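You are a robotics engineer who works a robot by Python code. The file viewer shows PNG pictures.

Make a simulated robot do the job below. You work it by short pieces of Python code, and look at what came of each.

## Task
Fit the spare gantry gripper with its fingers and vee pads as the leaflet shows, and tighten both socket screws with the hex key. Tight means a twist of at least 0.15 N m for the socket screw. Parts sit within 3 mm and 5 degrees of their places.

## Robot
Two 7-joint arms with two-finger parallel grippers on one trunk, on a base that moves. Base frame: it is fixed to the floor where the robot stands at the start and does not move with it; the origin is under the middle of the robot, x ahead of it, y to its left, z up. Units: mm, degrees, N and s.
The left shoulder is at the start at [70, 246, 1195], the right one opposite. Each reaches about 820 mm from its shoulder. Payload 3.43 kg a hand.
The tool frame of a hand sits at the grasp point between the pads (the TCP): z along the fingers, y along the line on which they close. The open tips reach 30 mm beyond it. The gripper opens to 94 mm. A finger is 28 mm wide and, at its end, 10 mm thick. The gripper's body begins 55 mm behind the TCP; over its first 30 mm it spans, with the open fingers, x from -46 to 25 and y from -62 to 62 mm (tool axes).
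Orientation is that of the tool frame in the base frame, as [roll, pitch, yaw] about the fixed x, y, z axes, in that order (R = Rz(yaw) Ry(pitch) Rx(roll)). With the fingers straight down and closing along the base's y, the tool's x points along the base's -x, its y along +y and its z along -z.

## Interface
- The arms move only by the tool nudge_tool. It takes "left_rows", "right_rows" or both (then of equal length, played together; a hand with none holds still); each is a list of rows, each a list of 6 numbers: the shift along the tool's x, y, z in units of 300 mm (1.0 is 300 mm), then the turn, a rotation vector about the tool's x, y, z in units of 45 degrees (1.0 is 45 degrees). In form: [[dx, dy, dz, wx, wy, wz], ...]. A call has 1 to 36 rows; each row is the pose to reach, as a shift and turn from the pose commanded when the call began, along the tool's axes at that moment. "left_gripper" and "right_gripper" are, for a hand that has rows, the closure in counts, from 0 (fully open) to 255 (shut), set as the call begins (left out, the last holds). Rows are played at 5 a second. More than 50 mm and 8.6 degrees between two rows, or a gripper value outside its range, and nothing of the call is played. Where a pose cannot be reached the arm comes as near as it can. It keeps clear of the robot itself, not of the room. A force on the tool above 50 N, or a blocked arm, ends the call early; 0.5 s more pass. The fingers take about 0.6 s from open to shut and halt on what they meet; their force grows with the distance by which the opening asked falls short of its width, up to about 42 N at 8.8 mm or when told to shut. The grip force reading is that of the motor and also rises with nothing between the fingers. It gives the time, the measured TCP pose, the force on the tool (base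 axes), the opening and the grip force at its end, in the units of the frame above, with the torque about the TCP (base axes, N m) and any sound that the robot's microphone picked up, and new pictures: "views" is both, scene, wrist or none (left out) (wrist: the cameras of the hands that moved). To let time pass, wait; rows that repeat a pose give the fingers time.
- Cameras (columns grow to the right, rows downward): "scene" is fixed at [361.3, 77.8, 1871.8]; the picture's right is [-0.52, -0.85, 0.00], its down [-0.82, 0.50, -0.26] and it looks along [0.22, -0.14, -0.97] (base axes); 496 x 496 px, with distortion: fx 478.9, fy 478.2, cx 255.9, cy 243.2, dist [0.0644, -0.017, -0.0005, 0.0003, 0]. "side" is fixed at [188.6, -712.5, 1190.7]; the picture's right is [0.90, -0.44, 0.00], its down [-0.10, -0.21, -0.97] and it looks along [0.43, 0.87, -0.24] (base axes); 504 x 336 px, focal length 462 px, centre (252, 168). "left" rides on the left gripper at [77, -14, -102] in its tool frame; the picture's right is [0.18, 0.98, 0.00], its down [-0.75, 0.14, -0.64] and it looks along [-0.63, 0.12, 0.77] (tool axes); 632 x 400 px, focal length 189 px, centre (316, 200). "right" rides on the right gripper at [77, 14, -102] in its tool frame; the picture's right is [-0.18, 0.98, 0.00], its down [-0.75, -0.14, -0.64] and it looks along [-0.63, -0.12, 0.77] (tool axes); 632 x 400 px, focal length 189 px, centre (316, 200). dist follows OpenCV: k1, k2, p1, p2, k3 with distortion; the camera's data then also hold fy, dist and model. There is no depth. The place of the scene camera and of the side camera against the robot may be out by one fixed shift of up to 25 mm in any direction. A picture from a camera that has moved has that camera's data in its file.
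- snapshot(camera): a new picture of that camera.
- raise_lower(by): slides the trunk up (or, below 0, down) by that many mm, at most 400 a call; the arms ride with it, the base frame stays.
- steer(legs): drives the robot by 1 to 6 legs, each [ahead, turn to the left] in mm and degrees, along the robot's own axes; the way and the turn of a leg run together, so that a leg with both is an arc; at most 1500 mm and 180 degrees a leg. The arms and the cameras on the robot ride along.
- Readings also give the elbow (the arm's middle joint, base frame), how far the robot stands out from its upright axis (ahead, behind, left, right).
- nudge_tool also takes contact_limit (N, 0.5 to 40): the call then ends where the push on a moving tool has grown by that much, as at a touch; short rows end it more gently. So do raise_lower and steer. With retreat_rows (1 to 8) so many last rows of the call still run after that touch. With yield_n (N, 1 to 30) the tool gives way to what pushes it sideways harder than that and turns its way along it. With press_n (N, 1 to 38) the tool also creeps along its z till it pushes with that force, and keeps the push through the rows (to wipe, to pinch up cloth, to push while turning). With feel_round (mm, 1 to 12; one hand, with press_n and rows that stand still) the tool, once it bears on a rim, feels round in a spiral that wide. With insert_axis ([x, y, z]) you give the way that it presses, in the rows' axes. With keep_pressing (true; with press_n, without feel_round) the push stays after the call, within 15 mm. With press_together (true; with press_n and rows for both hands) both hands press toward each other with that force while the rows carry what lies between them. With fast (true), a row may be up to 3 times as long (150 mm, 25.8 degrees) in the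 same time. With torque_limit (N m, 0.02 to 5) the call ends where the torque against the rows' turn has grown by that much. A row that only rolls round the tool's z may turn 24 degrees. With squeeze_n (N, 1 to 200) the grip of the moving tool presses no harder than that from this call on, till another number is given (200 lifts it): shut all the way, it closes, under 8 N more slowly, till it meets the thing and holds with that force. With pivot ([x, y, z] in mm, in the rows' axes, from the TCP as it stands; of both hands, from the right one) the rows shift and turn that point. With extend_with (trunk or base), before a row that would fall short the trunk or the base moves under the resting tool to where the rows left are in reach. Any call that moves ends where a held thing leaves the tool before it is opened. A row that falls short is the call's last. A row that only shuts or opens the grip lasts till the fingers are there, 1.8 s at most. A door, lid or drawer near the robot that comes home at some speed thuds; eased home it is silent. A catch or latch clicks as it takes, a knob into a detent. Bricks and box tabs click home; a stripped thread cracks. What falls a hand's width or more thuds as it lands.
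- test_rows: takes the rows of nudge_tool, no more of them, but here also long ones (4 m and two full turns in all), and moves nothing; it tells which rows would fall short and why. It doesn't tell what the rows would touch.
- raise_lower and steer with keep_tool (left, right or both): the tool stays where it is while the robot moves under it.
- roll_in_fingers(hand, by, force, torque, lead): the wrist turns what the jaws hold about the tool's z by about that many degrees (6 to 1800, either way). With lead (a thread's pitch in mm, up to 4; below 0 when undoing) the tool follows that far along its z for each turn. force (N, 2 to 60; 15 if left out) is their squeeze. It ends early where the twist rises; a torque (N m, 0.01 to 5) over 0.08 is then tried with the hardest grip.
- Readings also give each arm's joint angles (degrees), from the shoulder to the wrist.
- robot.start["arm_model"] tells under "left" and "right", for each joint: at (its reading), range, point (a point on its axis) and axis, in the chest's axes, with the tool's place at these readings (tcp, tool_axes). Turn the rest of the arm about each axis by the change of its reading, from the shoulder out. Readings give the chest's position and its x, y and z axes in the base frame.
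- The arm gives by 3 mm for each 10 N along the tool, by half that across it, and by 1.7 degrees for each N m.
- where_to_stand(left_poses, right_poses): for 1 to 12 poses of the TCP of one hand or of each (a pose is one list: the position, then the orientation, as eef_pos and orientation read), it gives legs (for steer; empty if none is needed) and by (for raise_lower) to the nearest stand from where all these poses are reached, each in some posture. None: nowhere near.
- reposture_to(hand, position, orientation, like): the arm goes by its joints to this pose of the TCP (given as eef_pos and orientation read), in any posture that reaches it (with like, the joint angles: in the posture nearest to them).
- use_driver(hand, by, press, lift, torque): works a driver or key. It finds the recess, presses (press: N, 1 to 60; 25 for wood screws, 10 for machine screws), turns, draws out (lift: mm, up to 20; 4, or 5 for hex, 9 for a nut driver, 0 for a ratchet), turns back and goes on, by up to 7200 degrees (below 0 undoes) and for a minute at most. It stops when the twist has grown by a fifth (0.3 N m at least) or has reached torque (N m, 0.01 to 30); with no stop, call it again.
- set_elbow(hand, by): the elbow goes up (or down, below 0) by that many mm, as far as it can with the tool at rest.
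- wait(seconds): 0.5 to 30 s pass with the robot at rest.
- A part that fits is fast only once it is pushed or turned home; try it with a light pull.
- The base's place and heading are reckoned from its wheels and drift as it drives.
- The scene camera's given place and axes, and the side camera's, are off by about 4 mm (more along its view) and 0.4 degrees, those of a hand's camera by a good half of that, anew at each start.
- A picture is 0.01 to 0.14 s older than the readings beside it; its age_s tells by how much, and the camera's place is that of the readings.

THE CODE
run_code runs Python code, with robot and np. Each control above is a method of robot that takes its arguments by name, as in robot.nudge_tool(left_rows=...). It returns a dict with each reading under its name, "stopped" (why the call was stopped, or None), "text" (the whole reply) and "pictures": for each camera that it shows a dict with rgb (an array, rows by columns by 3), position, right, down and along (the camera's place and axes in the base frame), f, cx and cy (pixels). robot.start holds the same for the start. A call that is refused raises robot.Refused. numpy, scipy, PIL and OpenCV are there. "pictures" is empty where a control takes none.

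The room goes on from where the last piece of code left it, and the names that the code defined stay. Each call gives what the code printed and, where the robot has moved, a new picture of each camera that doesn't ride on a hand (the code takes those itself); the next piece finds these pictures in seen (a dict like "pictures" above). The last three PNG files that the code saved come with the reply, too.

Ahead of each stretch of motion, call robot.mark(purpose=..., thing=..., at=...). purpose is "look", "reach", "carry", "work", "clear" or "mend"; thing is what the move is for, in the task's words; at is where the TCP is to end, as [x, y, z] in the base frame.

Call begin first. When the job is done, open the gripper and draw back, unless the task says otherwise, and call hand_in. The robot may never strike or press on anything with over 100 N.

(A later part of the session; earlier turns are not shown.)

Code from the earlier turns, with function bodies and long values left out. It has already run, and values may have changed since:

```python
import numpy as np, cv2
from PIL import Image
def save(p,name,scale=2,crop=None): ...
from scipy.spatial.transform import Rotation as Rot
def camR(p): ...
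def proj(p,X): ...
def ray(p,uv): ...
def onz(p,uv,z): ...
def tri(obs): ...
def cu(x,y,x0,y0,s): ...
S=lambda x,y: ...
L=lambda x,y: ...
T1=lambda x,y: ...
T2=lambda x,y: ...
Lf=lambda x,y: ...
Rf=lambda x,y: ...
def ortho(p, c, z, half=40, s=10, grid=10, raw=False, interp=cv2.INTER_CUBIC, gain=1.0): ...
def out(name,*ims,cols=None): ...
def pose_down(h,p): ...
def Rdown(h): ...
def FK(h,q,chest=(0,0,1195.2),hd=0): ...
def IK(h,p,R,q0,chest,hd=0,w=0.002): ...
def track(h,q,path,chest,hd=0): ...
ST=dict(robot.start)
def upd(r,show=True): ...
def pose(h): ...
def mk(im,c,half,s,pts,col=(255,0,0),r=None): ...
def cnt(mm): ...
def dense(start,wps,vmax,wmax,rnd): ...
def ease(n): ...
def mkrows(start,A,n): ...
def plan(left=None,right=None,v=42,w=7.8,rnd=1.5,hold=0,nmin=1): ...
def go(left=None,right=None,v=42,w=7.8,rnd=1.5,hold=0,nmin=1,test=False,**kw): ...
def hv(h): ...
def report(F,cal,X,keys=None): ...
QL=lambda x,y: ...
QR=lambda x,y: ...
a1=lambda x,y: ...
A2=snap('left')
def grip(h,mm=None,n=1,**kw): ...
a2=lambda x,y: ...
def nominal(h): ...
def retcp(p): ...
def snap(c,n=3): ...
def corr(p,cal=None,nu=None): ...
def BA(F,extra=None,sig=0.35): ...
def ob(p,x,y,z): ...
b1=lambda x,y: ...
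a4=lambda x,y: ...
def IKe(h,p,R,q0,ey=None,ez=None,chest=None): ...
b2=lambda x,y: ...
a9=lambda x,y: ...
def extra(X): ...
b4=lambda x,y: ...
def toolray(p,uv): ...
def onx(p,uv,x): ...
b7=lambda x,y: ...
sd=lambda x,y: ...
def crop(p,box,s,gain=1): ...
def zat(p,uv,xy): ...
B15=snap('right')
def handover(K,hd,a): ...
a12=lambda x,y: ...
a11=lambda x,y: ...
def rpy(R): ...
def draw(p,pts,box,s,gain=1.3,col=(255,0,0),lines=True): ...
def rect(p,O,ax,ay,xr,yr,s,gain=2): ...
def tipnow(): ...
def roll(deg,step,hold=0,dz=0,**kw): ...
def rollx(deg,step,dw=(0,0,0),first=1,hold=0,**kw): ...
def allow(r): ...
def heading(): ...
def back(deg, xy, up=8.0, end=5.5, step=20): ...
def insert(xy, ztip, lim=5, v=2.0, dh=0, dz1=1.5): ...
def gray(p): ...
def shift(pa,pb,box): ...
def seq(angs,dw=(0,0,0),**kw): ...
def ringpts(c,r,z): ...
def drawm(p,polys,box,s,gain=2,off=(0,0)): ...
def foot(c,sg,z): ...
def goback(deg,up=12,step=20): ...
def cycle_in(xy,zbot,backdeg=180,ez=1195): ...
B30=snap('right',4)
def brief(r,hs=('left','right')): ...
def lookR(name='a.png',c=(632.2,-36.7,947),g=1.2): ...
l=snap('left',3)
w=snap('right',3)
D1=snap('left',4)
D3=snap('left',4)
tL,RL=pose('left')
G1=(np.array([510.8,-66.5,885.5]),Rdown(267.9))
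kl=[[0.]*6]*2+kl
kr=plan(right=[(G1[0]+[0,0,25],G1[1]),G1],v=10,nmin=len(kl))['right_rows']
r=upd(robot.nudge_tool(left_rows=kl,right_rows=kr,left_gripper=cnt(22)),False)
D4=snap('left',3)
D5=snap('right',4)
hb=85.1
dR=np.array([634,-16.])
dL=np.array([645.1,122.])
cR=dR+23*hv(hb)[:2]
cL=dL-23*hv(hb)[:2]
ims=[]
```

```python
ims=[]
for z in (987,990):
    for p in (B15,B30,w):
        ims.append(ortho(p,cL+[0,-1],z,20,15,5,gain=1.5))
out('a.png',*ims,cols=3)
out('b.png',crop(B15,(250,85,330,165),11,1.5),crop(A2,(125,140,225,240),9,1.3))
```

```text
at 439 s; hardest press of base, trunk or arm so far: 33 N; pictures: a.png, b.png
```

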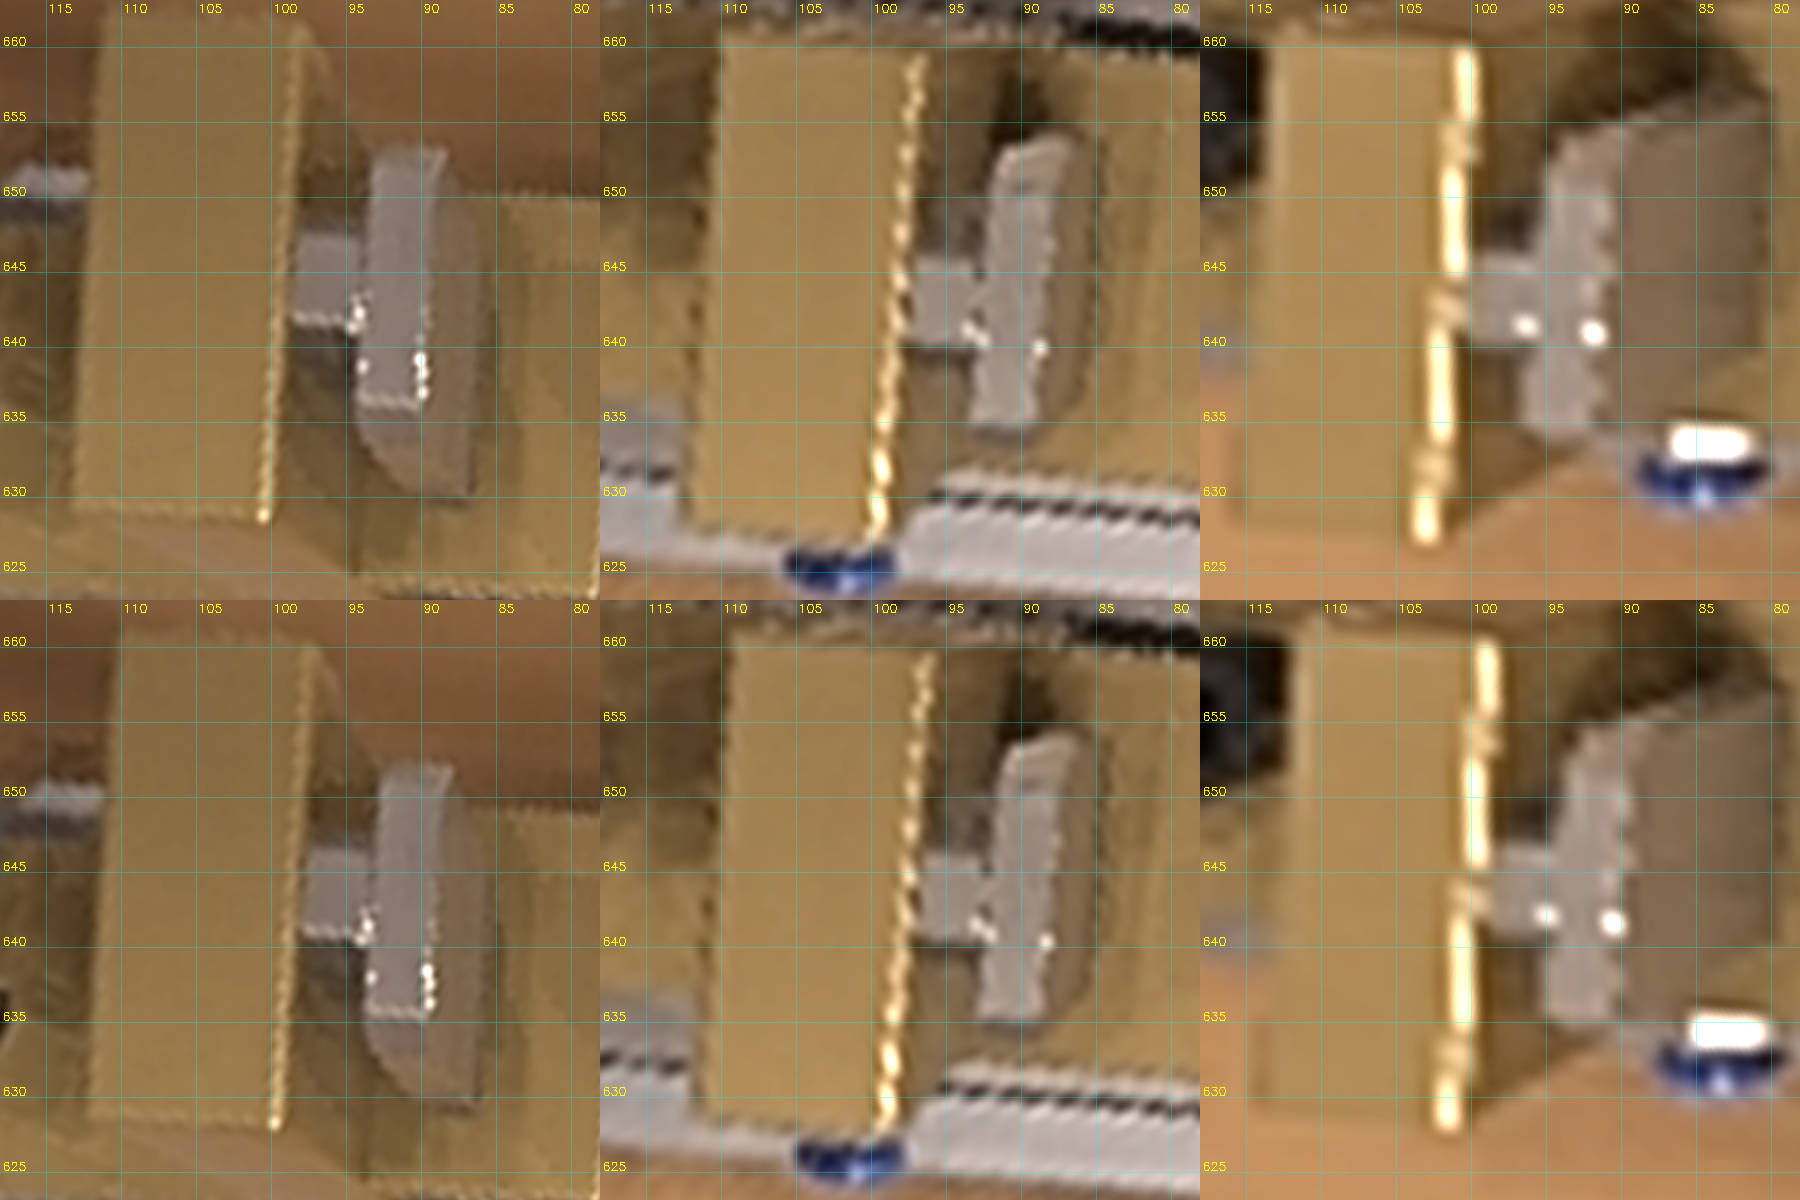

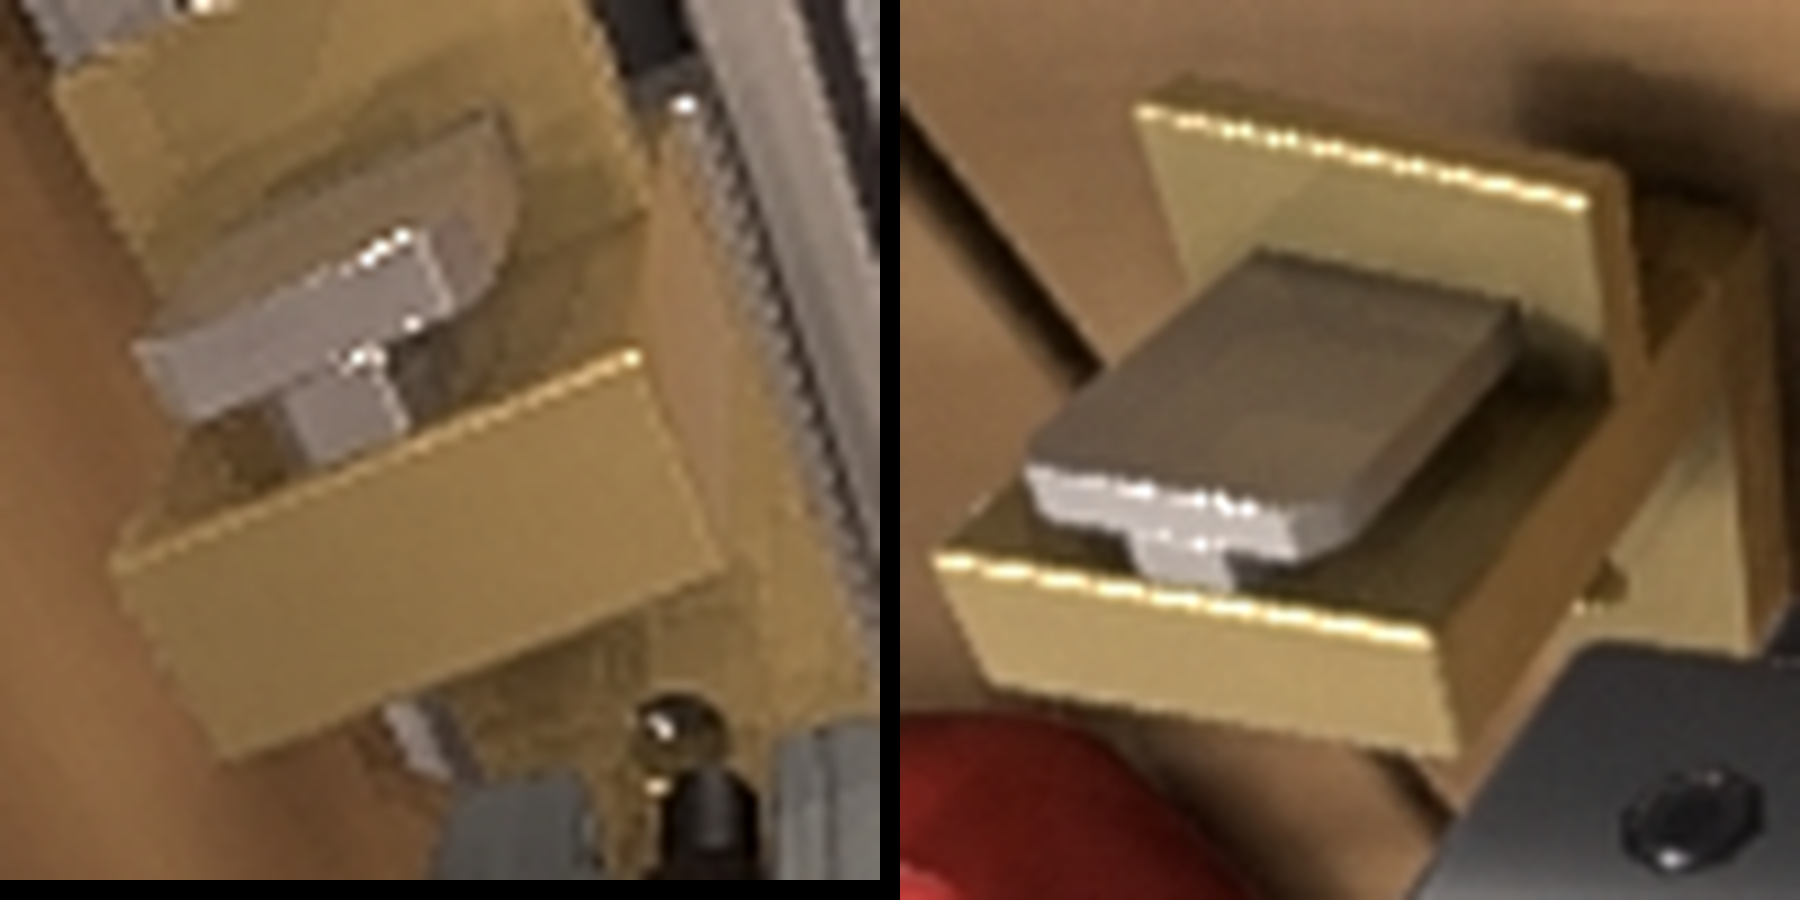

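```python
r=grip('right',n=2); print(r['right_grip_force'])
D6=snap('right',4)
CH=np.array(ST['chest position'])
def Rtilt(hd,a): return Rdown(hd)@Rot.from_euler('y',-a,degrees=True).as_matrix()
c2=np.array([572.8,389.2]); R2=Rtilt(229,15)
G2=(np.r_[c2-11.3*hv(49)[:2],886.5],R2)
hov2=(G2[0]-50*R2[:,2],R2)
pathL=[(np.array([735,335,965.]),Rtilt(260,3)),(np.array([600,355,965.]),Rtilt(235,13)),hov2]
q=track('left',np.array(ST['left_joint angles']),pathL+[G2,(np.array([590,250,1050.]),Rtilt(250,15)),(np.array([641,75,1040.]),Rtilt(265.1,15)),(np.array([641,75,997.]),Rtilt(265.1,15))],CH)
hovR=(np.array([637.0,24.0,1042]),Rdown(265.1))
pathR=[(np.array([511,-66,950.]),Rdown(268)),(np.array([555,-35,1055.]),Rdown(267)),(np.array([637,24,1058.]),Rdown(265.1)),hovR]
go(left=pathL,right=pathR,test=True)
out('a.png',ortho(D6,(510,-70),877.5,30,14,10,gain=1.3))
```

```text
t 439.5 stopped None
  right [510.2, -67.6, 884.9] [179.8, -0.1, -92.0] F [-1.1, -0.3, 0.6] T [0.03, 0.0, 0.0] open 32.9 q [117, 19, 46, 124, -70, -57, 21] elb [494, -320, 1294]
  >> right joints allow a turn about the tool's z of: [200.0, -200.0]
41.6
left [735. 335. 965.] err 0.0 q [128. -10. -23.  85.  44. -58.  69.] elbow [ 481.  208. 1343.]
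left [600. 355. 965.] err 0.0 q [149. -10. -18. 124.  30. -24.  30.] elbow [ 410.  203. 1418.]
left [557. 371. 935.] err 0.0 q [149.  -2. -18. 133.  22.  -7.  18.] elbow [ 411.  244. 1421.]
left [565. 381. 886.] err 0.0 q [139.   3. -17. 127.  20.  -0.  15.] elbow [ 448.  271. 1387.]
left [ 590.  250. 1050.] err 0.0 q [169. -23.  -1. 126.  25. -46.  76.] elbow [ 320.  133. 1442.]
left [ 641.   75. 1040.] err 0.0 q [155. -23.  20.  98.  14. -66. 133.] elbow [ 376.  123. 1412.]
left [641.  75. 997.] err 0.0 q [149. -23.  20.  98.   8. -59. 135.] elbow [ 399.  123. 1396.]
10 every row is in reach
at 440 s; hardest press of base, trunk or arm so far: 33 N; pictures: scene, side, a.png
```

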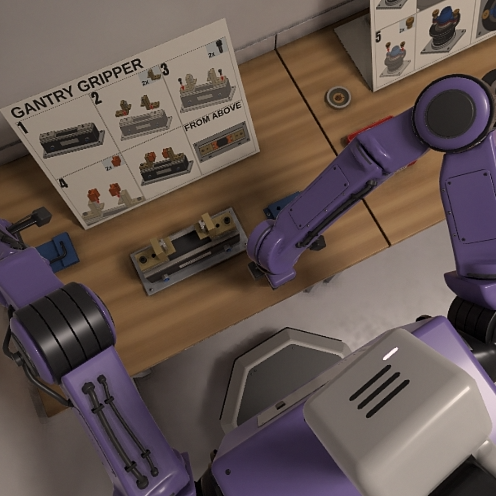

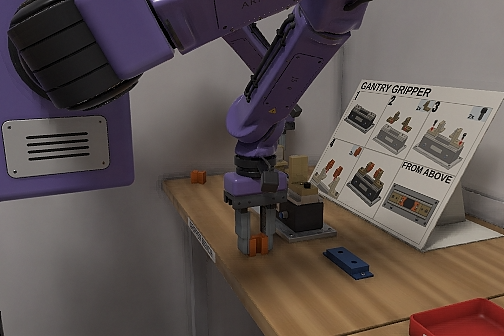

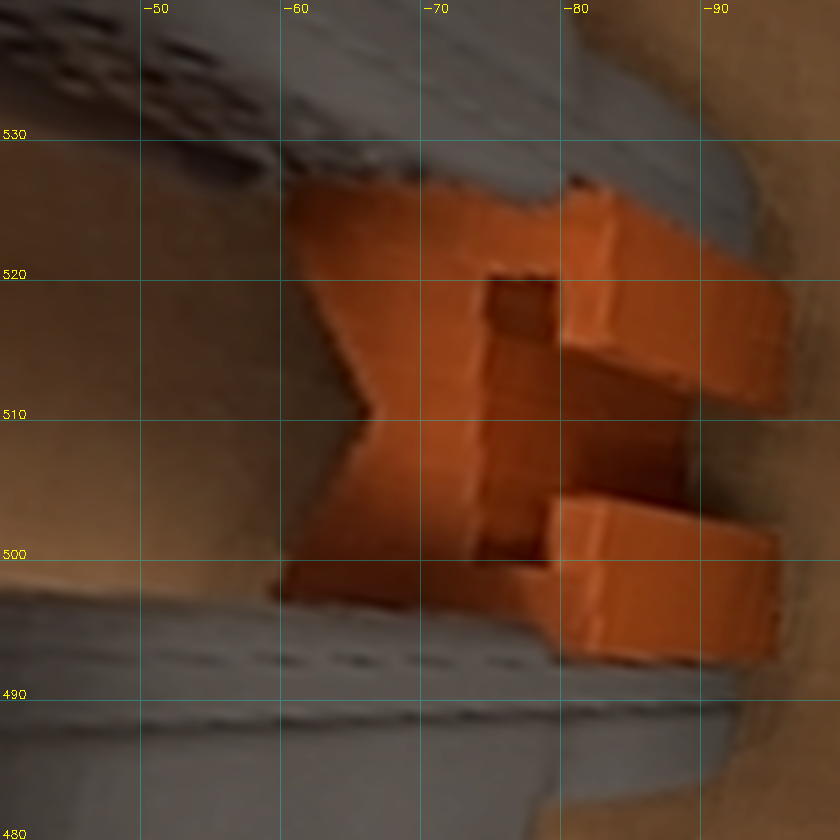

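```python
poses={'now':pose('left'),'hov2':hov2,'G2':G2,'mid':(np.array([600,250,1030.]),Rtilt(250,15)),'hovP':(np.array([641,75,1040.]),Rtilt(265.1,15)),'P':(np.array([641,75,997.]),Rtilt(265.1,15))}
seeds={'now':ST['left_joint angles'],'hov2':[149,-2,-18,133,22,-7,18],'G2':[139,3,-17,127,20,-5,15],'mid':[160,0,20,120,0,-50,100],'hovP':[140,0,50,98,-10,-70,140],'P':[135,0,50,98,-10,-60,140]}
for k,(p,R) in poses.items():
    for ey in (220,260,300,340,380):
        q,e,el=IKe('left',p,R,np.array(seeds[k],float),ey=ey)
        print(k,ey,q.round(0),'%.1f'%e,el.round(0))
```

```text
now 220 [118.  -8. -25.  72.  50. -63.  76.] 0.0 [ 506.  220. 1297.]
now 260 [121.   1. -13.  72.  29. -59.  84.] 0.0 [ 502.  260. 1310.]
now 300 [122.  11.  -2.  72.  10. -59.  95.] 0.0 [ 495.  300. 1312.]
now 340 [121.  20.  10.  72.  -8. -61. 106.] 0.0 [ 487.  340. 1304.]
now 380 [118.  30.  25.  72. -26. -67. 117.] 0.0 [ 478.  380. 1282.]
hov2 220 [148.  -7. -20. 133.  54. -11. -10.] 0.0 [ 417.  220. 1415.]
hov2 260 [150.   1. -17. 133.  -7.  -7.  45.] 0.0 [ 406.  260. 1424.]
hov2 300 [153.   9. -15. 133. -55. -12.  91.] 0.0 [ 395.  300. 1426.]
hov2 340 [155.  18. -13. 133. -70. -20. 106.] 0.0 [ 381.  340. 1422.]
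hov2 380 [157.  26. -11. 133. -76. -30. 112.] 0.0 [ 366.  380. 1411.]
G2 220 [136.  -7. -21. 127.  96. -11. -49.] 0.0 [ 460.  220. 1373.]
G2 260 [139.   1. -18. 127.  90.  -3. -52.] 0.0 [ 451.  260. 1385.]
G2 300 [141.   9. -15. 127. -90.  -6. 124.] 0.0 [ 440.  300. 1389.]
G2 340 [143.  18. -12. 127.  82.  15. -64.] 0.0 [ 426.  340. 1388.]
G2 380 [145.  27. -10. 127.  77.  24. -69.] 0.0 [ 409.  380. 1380.]
mid 220 [163.  -5.   6. 124.  -9. -43. 104.] 0.0 [ 350.  220. 1454.]
mid 260 [162.   4.   9. 124. -21. -47. 115.] 0.0 [ 355.  260. 1453.]
mid 300 [161.  12.  13. 124. -31. -53. 126.] 0.0 [ 360.  300. 1445.]
mid 340 [158.  21.  17. 124. -39. -60. 134.] 0.0 [ 366.  340. 1430.]
mid 380 [155.  30.  22. 124. -45. -69. 143.] 0.0 [ 373.  380. 1407.]
hovP 220 [143.  -2.  35.  98. -16. -75. 158.] 0.0 [ 430.  220. 1404.]
hovP 260 [136.   7.  44.  98. -26. -83. 169.] 0.0 [ 454.  260. 1381.]
hovP 300 [134.   9.  47.  98. -28. -86. 172.] 0.2 [ 461.  271. 1372.]
hovP 340 [134.   9.  47.  98. -28. -86. 172.] 0.4 [ 461.  271. 1372.]
hovP 380 [134.   9.  47.  98. -29. -86. 172.] 0.6 [ 461.  271. 1372.]
P 220 [137.  -2.  35.  98. -23. -70. 161.] 0.0 [ 452.  220. 1383.]
P 260 [130.   7.  44.  98. -33. -79. 172.] 0.0 [ 473.  260. 1358.]
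P 300 [130.   7.  45.  98. -33. -80. 172.] 0.2 [ 474.  262. 1356.]
P 340 [130.   7.  45.  98. -33. -80. 172.] 0.4 [ 474.  262. 1356.]
P 380 [130.   8.  45.  98. -33. -80. 172.] 0.7 [ 475.  263. 1356.]
at 440 s; hardest press of base, trunk or arm so far: 33 N; pictures: none, as the robot has not moved
```

```python
robot.mark(purpose="carry",thing="vee pad",at=[637,24,1042])
r=go(left=pathL,right=pathR,left_gripper=cnt(52),nmin=14)
D7=snap('left',4); D8=snap('right',5)
out('a.png',crop(D8,(246,70,386,210),6,1.3),crop(D7,(216,50,416,250),4,1.3))
```

```text
t 442.8 stopped None
  left [557.9, 372.4, 934.5] [-179.7, 15.0, -131.1] F [0.4, 0.1, 0.1] T [0.01, 0.01, 0.01] open 51.7 q [150, -1, -18, 133, 24, -6, 15] elb [413, 246, 1419]
  right [635.8, 24.6, 1042.3] [180.0, -0.2, -94.8] F [-0.5, 0.2, 0.0] T [-0.02, -0.02, -0.01] open 32.9 q [123, 8, 61, 90, -31, -83, 6] elb [489, -261, 1332]
  >> left joints allow a turn about the tool's z of: [290.0, -140.0]
  >> right joints allow a turn about the tool's z of: [150.0, -230.0]
at 443 s; hardest press of base, trunk or arm so far: 33 N; pictures: scene, side, a.png
```

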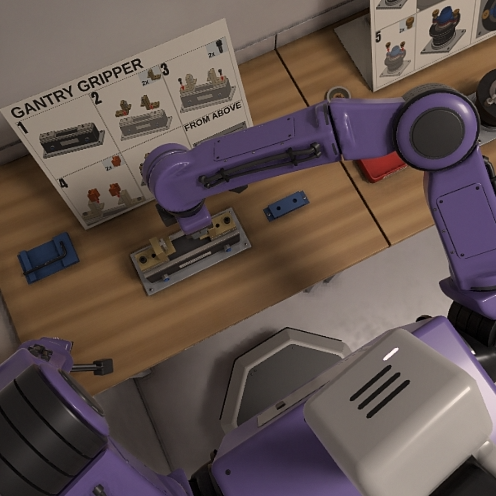

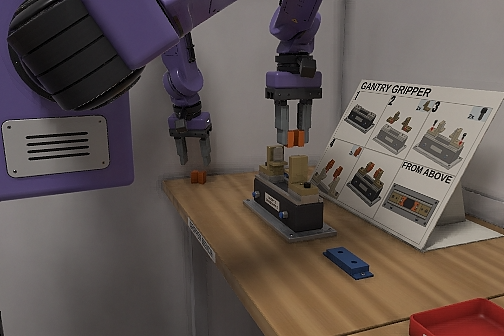

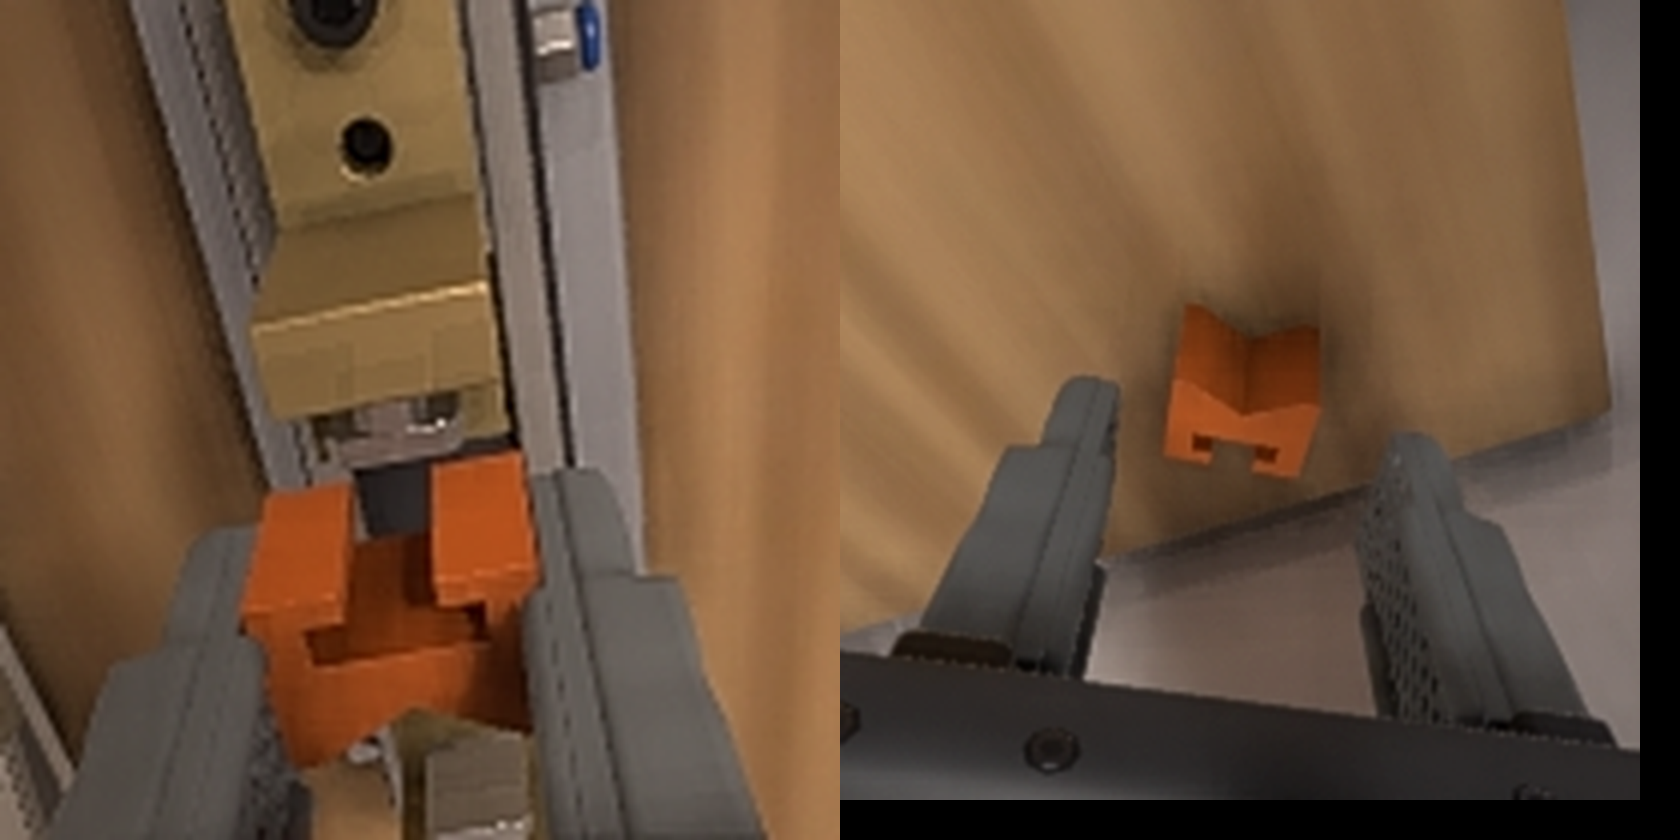

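```python
t,R=pose('right'); zb=t[2]-35.4
print(t,zb,D8['position'])
out('a.png',ortho(D8,(636,5),990,22,14,5,gain=1.4),ortho(D8,(636,5),zb,22,14,5,gain=1.4),ortho(D8,(636,5),zb+28,22,14,5,gain=1.4))
out('b.png',ortho(D8,(633,-22),940,28,12,5,gain=1.4),ortho(D7,(572,389),877.5,28,12,5,gain=1.4))
```

```text
[ 635.8   24.6 1042.3] 1006.9 [ 615.44  -50.6  1144.57]
at 443 s; hardest press of base, trunk or arm so far: 33 N; pictures: a.png, b.png
```

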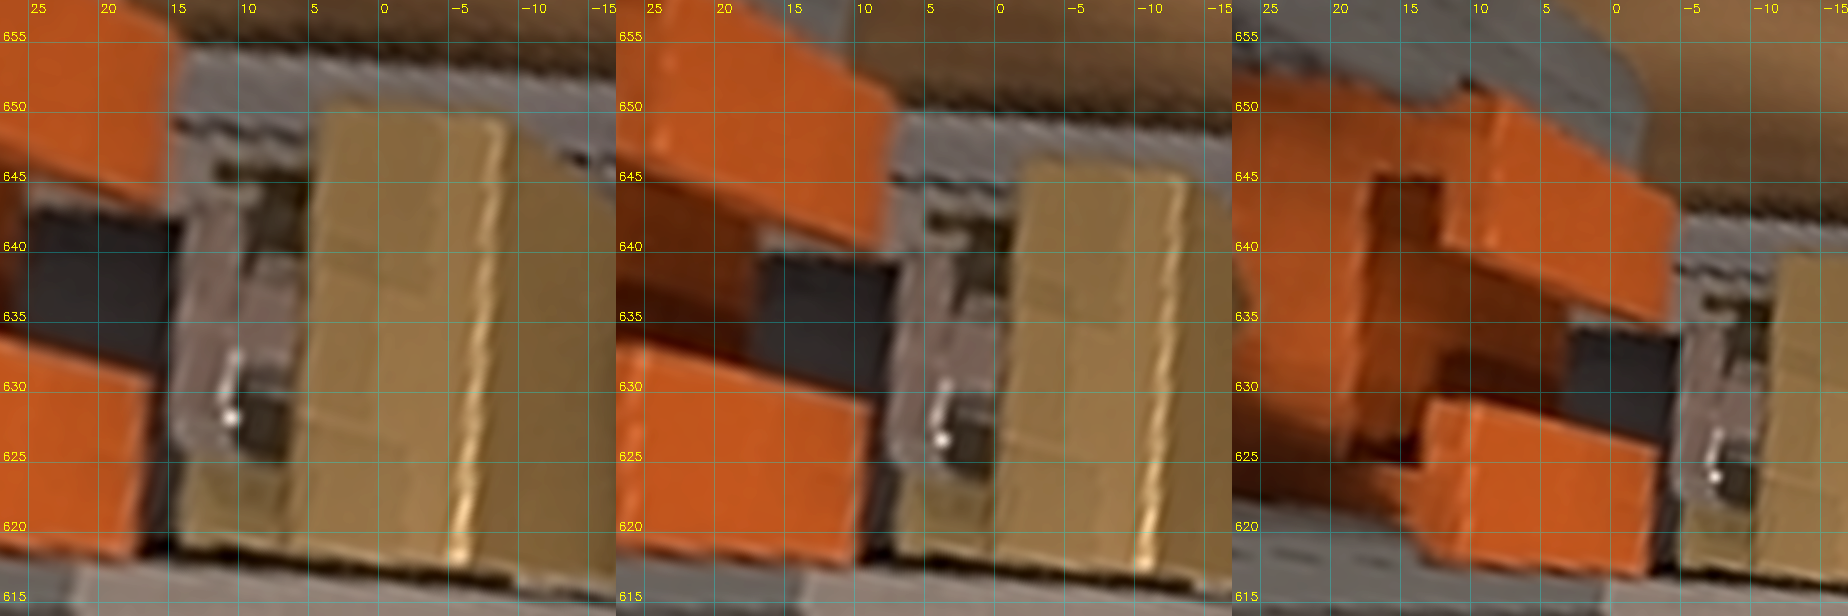

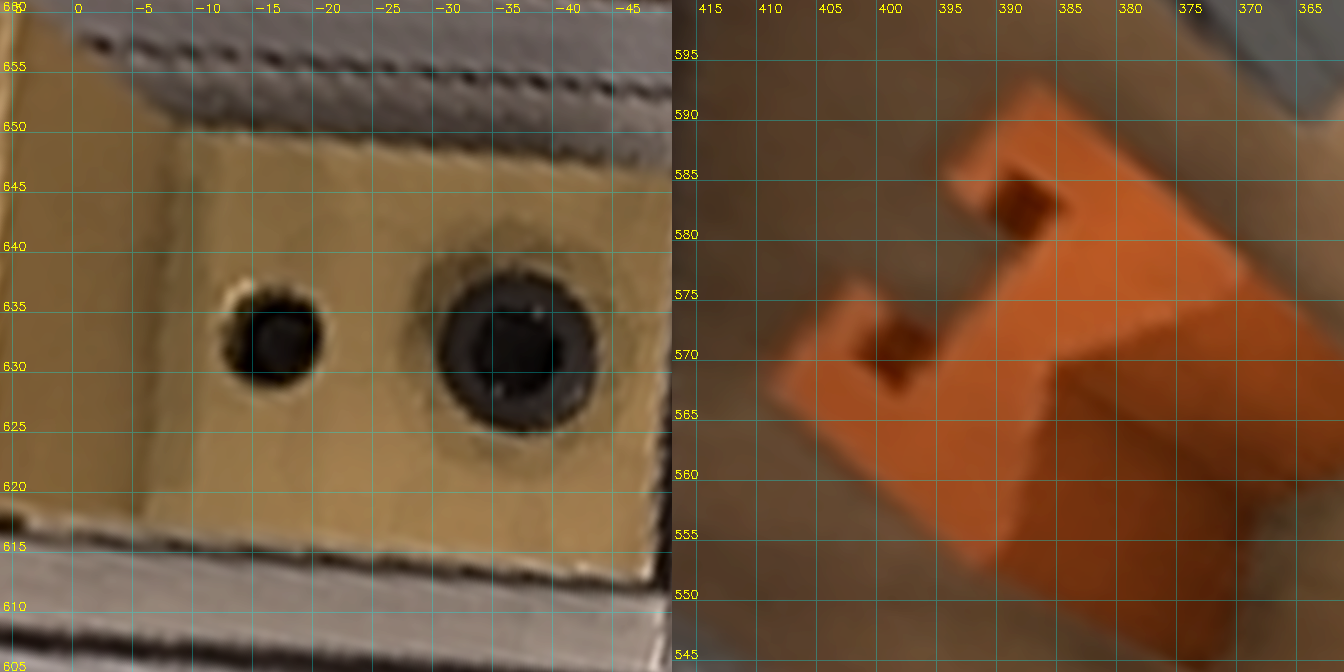

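```python
robot.mark(purpose="carry",thing="vee pad",at=[636,22,996])
t,R=pose('right'); Rp=Rdown(265.1)
r=go(right=[(t+[0.2,-1.8,-13.5],Rp)],v=5)
D9=snap('right',5)
t,R=pose('right'); zb=t[2]-35.4; print(zb)
out('a.png',ortho(D9,(636,5),989.5,22,14,5,gain=1.4),ortho(D9,(636,5),zb,22,14,5,gain=1.4),crop(D9,(272,100,360,188),7,1.4))
```

```text
t 444.2 stopped None
  right [636.8, 24.3, 1030.0] [-179.7, 0.4, -94.9] F [-0.9, 0.4, -1.0] T [0.01, -0.01, -0.03] open 32.9 q [122, 8, 60, 91, -33, -80, 6] elb [492, -262, 1328]
  >> right joints allow a turn about the tool's z of: [150.0, -230.0]
994.6
at 444 s; hardest press of base, trunk or arm so far: 33 N; pictures: scene, side, a.png
```

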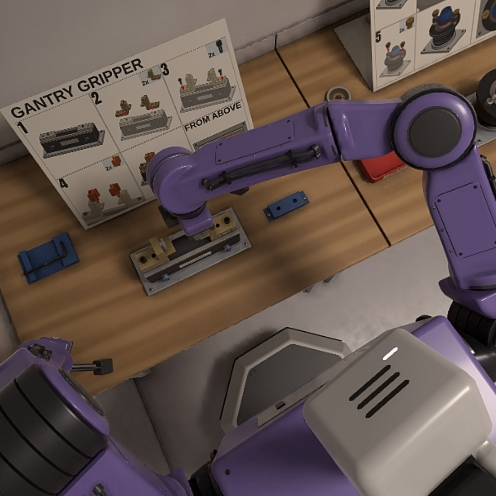

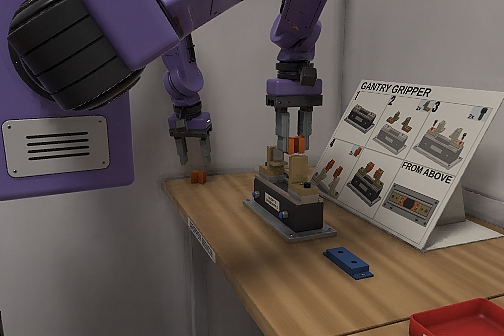

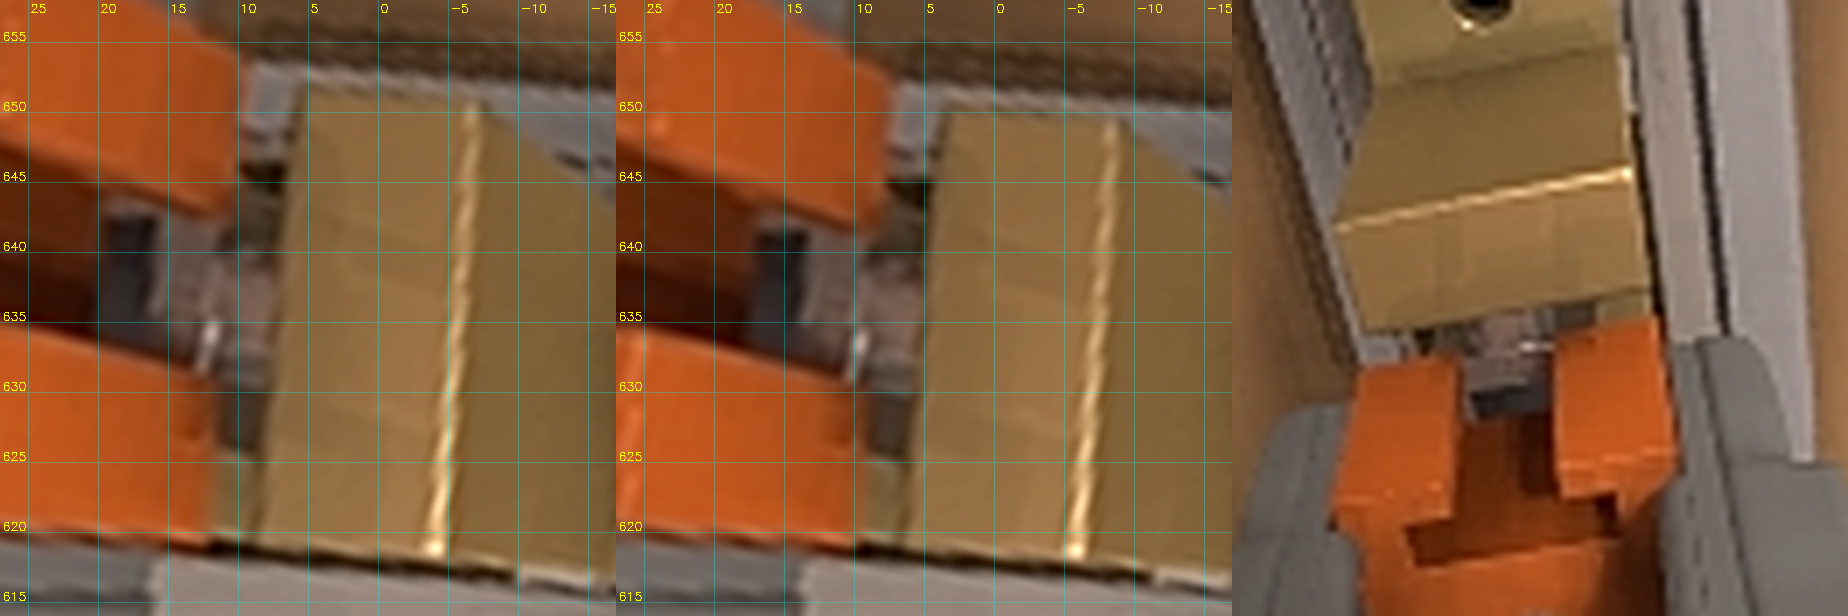

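```python
t,R=pose('right')
r=go(right=[(t+[0,-0.9,-2],R),(t+[0,-0.9,-15],R)],v=2.5,rnd=0.3,contact_limit=4)
D10=snap('right',5)
t,R=pose('right'); zb=t[2]-35.4; print(zb)
out('a.png',ortho(D10,(636,5),989.5,22,14,5,gain=1.4),ortho(D10,(636,5),zb+28,22,14,5,gain=1.4),crop(D10,(272,100,360,188),7,1.4))
```

```text
t 446.2 stopped None
  right [637.7, 21.9, 1014.5] [-179.8, 0.3, -94.9] F [0.3, 0.3, -0.4] T [0.01, 0.01, 0.01] open 32.9 q [120, 8, 60, 91, -36, -79, 6] elb [497, -260, 1319]
  >> right joints allow a turn about the tool's z of: [150.0, -230.0]
979.1
at 446 s; hardest press of base, trunk or arm so far: 33 N; pictures: scene, side, a.png
```

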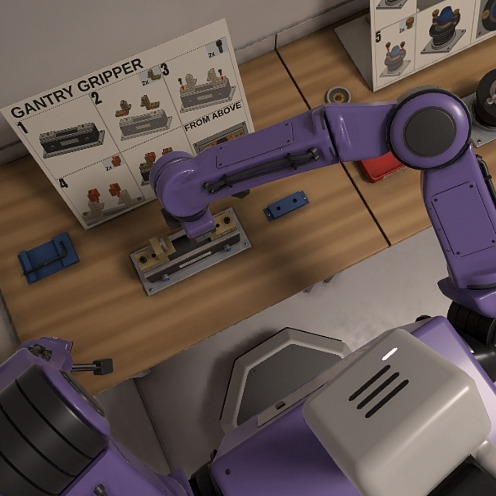

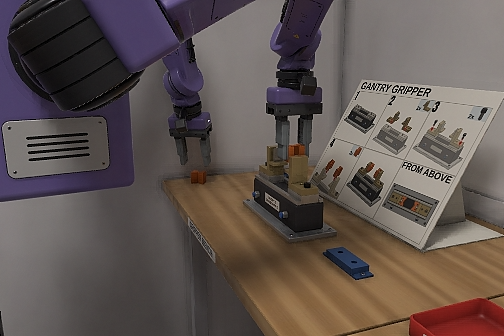

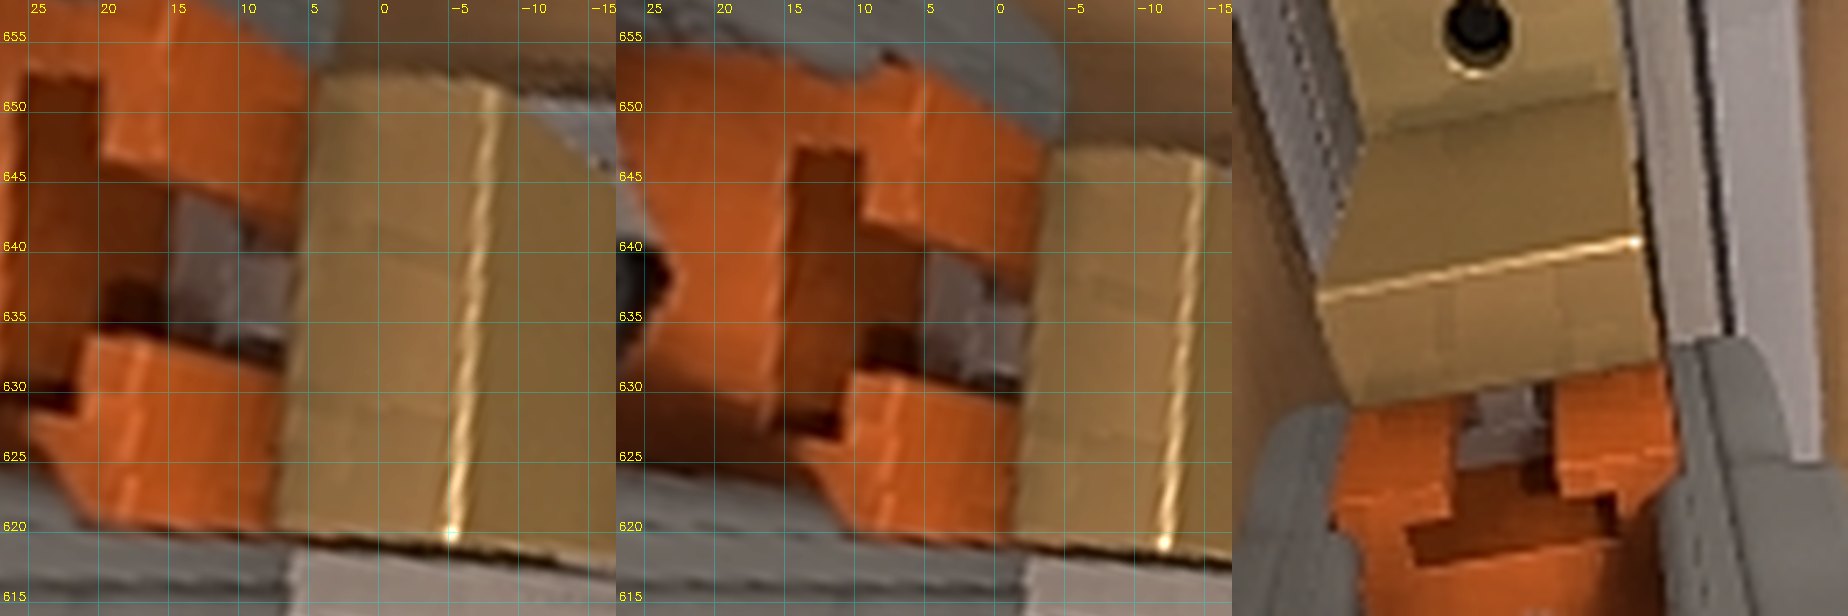

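```python
t,R=pose('right')
r=go(right=[(t+[0,0,-24],R)],v=3,contact_limit=10)
D11=snap('right',5)
t,R=pose('right'); zb=t[2]-35.4; print(zb); print([l for l in r['text'].split('\n') if 'sound' in l or 'click' in l])
s=snap('side',4)
out('a.png',crop(D11,(272,100,360,188),7,1.4),crop(s,(262,125,332,195),9,1.6))
```

```text
t 448.8 stopped stopped in row 10 (right hand): the force on the tool changed by as much as was asked; the commanded pose now lies on the row's line, as far along as the tool got
  right [636.8, 22.6, 997.0] [-179.8, 0.4, -94.9] F [0.4, -0.2, 0.6] T [0.02, -0.02, 0.01] open 32.9 q [119, 7, 58, 91, -37, -77, 5] elb [498, -261, 1314]
  >> right joints allow a turn about the tool's z of: [150.0, -220.0]
961.6
[]
at 449 s; hardest press of base, trunk or arm so far: 33 N; pictures: scene, side, a.png
```

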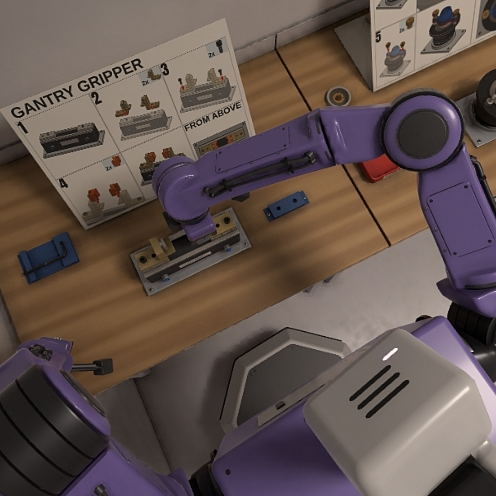

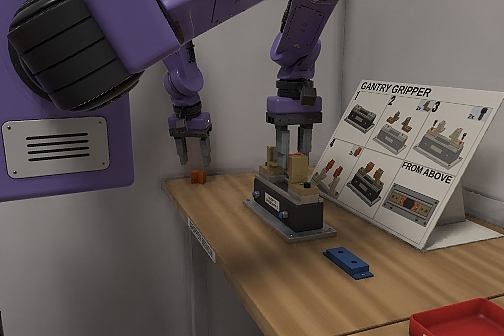

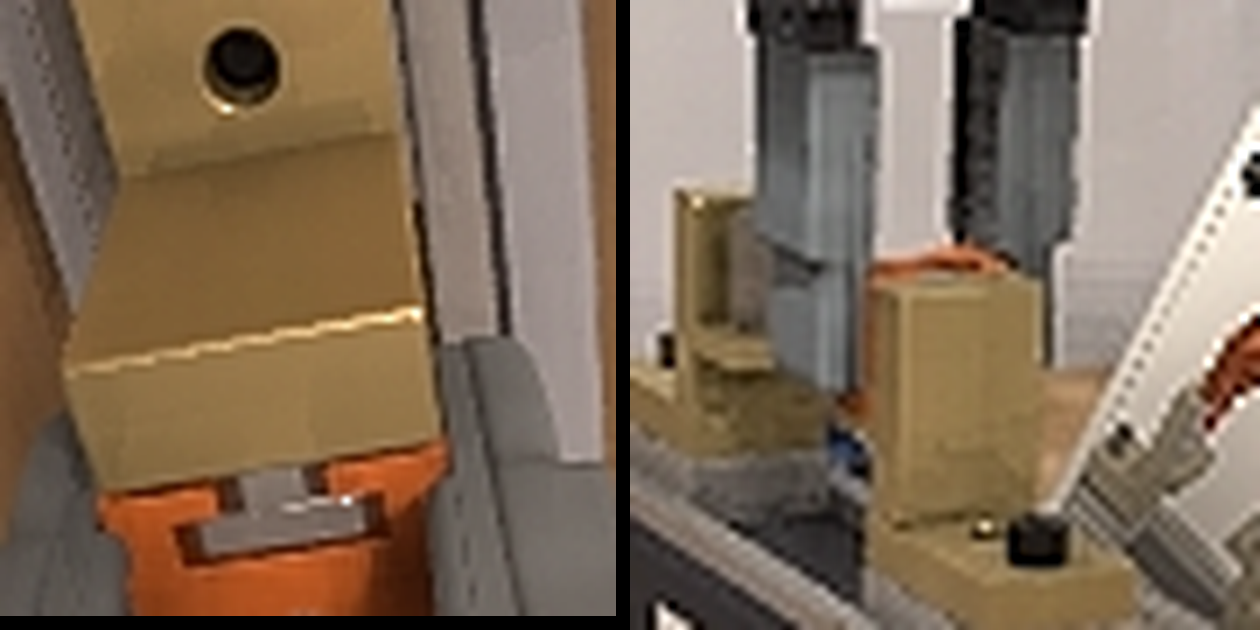

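```python
robot.mark(purpose="work",thing="vee pad",at=[636.8,22.6,996])
r=upd(robot.nudge_tool(right_rows=[[0.]*6]*4,press_n=18),False); brief(r,['right']); print(r.get('right_mean force'))
D12=snap('right',5)
out('a.png',crop(D11,(280,140,350,190),10,1.4),crop(D12,(280,140,350,190),10,1.4))
```

```text
t 449.7 stopped None
  right [636.7, 22.7, 996.8] [-179.8, 0.3, -94.9] F [1.5, -0.4, 17.7] T [-0.24, 0.17, 0.07] open 32.9 q [119, 7, 58, 91, -37, -77, 5] elb [501, -256, 1312]
  >> right joints allow a turn about the tool's z of: [150.0, -220.0]
[0.61, -0.84, 12.58]
at 450 s; hardest press of base, trunk or arm so far: 33 N; pictures: scene, side, a.png
```

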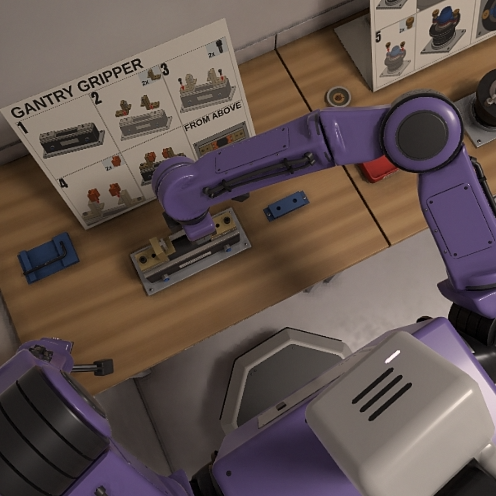

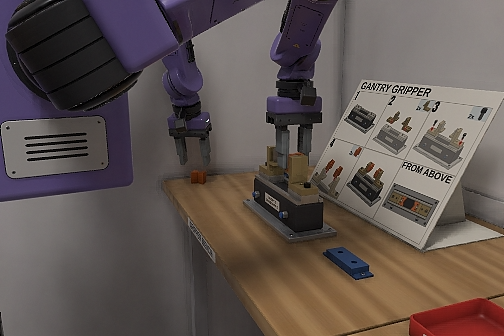

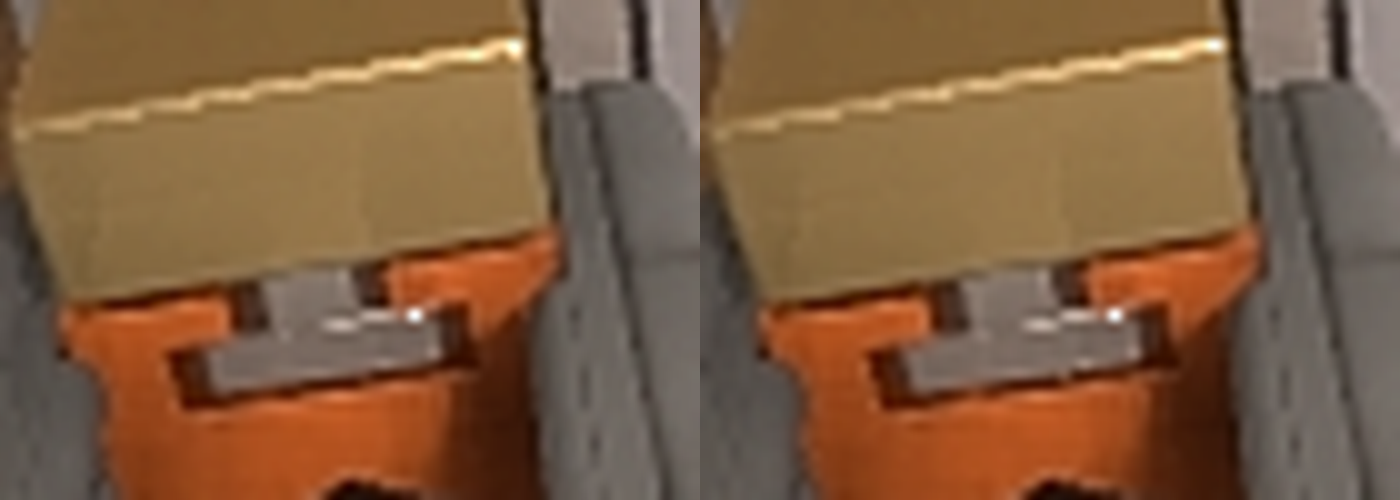

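```python
robot.mark(purpose="reach",thing="second vee pad",at=[565.4,380.7,886.5])
tR,RR=pose('right')
pathR=[(tR+[0,0,62],RR),(np.array([610,-50,1085.]),RR),(np.array([560,-200,1085.]),RR)]
kr=[[0.]*6]*2+plan(right=pathR,v=36,rnd=1.2)['right_rows']
kl=plan(left=[G2],v=10,nmin=len(kr))['left_rows']
print(len(kl),len(kr),robot.test_rows(left_rows=kl,right_rows=kr)['text'])
track('right',np.array(ST['right_joint angles']),pathR,np.array(ST['chest position']))
r=upd(robot.nudge_tool(left_rows=kl,right_rows=kr,right_gripper=cnt(54)),False); brief(r)
D13=snap('left',5); s=snap('side',4)
out('a.png',ortho(D13,(572,389),877.5,28,12,5,gain=1.4),crop(s,(252,125,332,205),8,1.6))
```

```text
13 13 every row is in reach
right [ 637.   23. 1059.] err 0.0 q [124.   9.  61.  90. -29. -84.   6.] elbow [ 484. -264. 1338.]
right [ 610.  -50. 1085.] err 0.0 q [132.  23.  60. 105. -30. -86.   5.] elbow [ 453. -336. 1359.]
right [ 560. -200. 1085.] err 0.0 q [143.  54.  49. 126. -35. -94.   2.] elbow [ 363. -469. 1325.]
t 453.6 stopped None
  left [567.7, 380.6, 886.3] [-179.7, 15.0, -131.1] F [0.4, 0.2, 0.1] T [0.01, 0.0, -0.03] open 51.7 q [140, 4, -17, 128, 21, 0, 13] elb [450, 273, 1387]
  right [558.7, -199.5, 1077.7] [-179.8, 0.6, -94.8] F [-0.5, -0.1, -0.3] T [0.0, -0.05, -0.04] open 53.8 q [144, 54, 48, 127, -36, -92, 1] elb [364, -470, 1324]
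  >> left joints allow a turn about the tool's z of: [360.0, -300.0]
  >> right joints allow a turn about the tool's z of: [200.0, -190.0]
at 454 s; hardest press of base, trunk or arm so far: 33 N; pictures: scene, side, a.png
```

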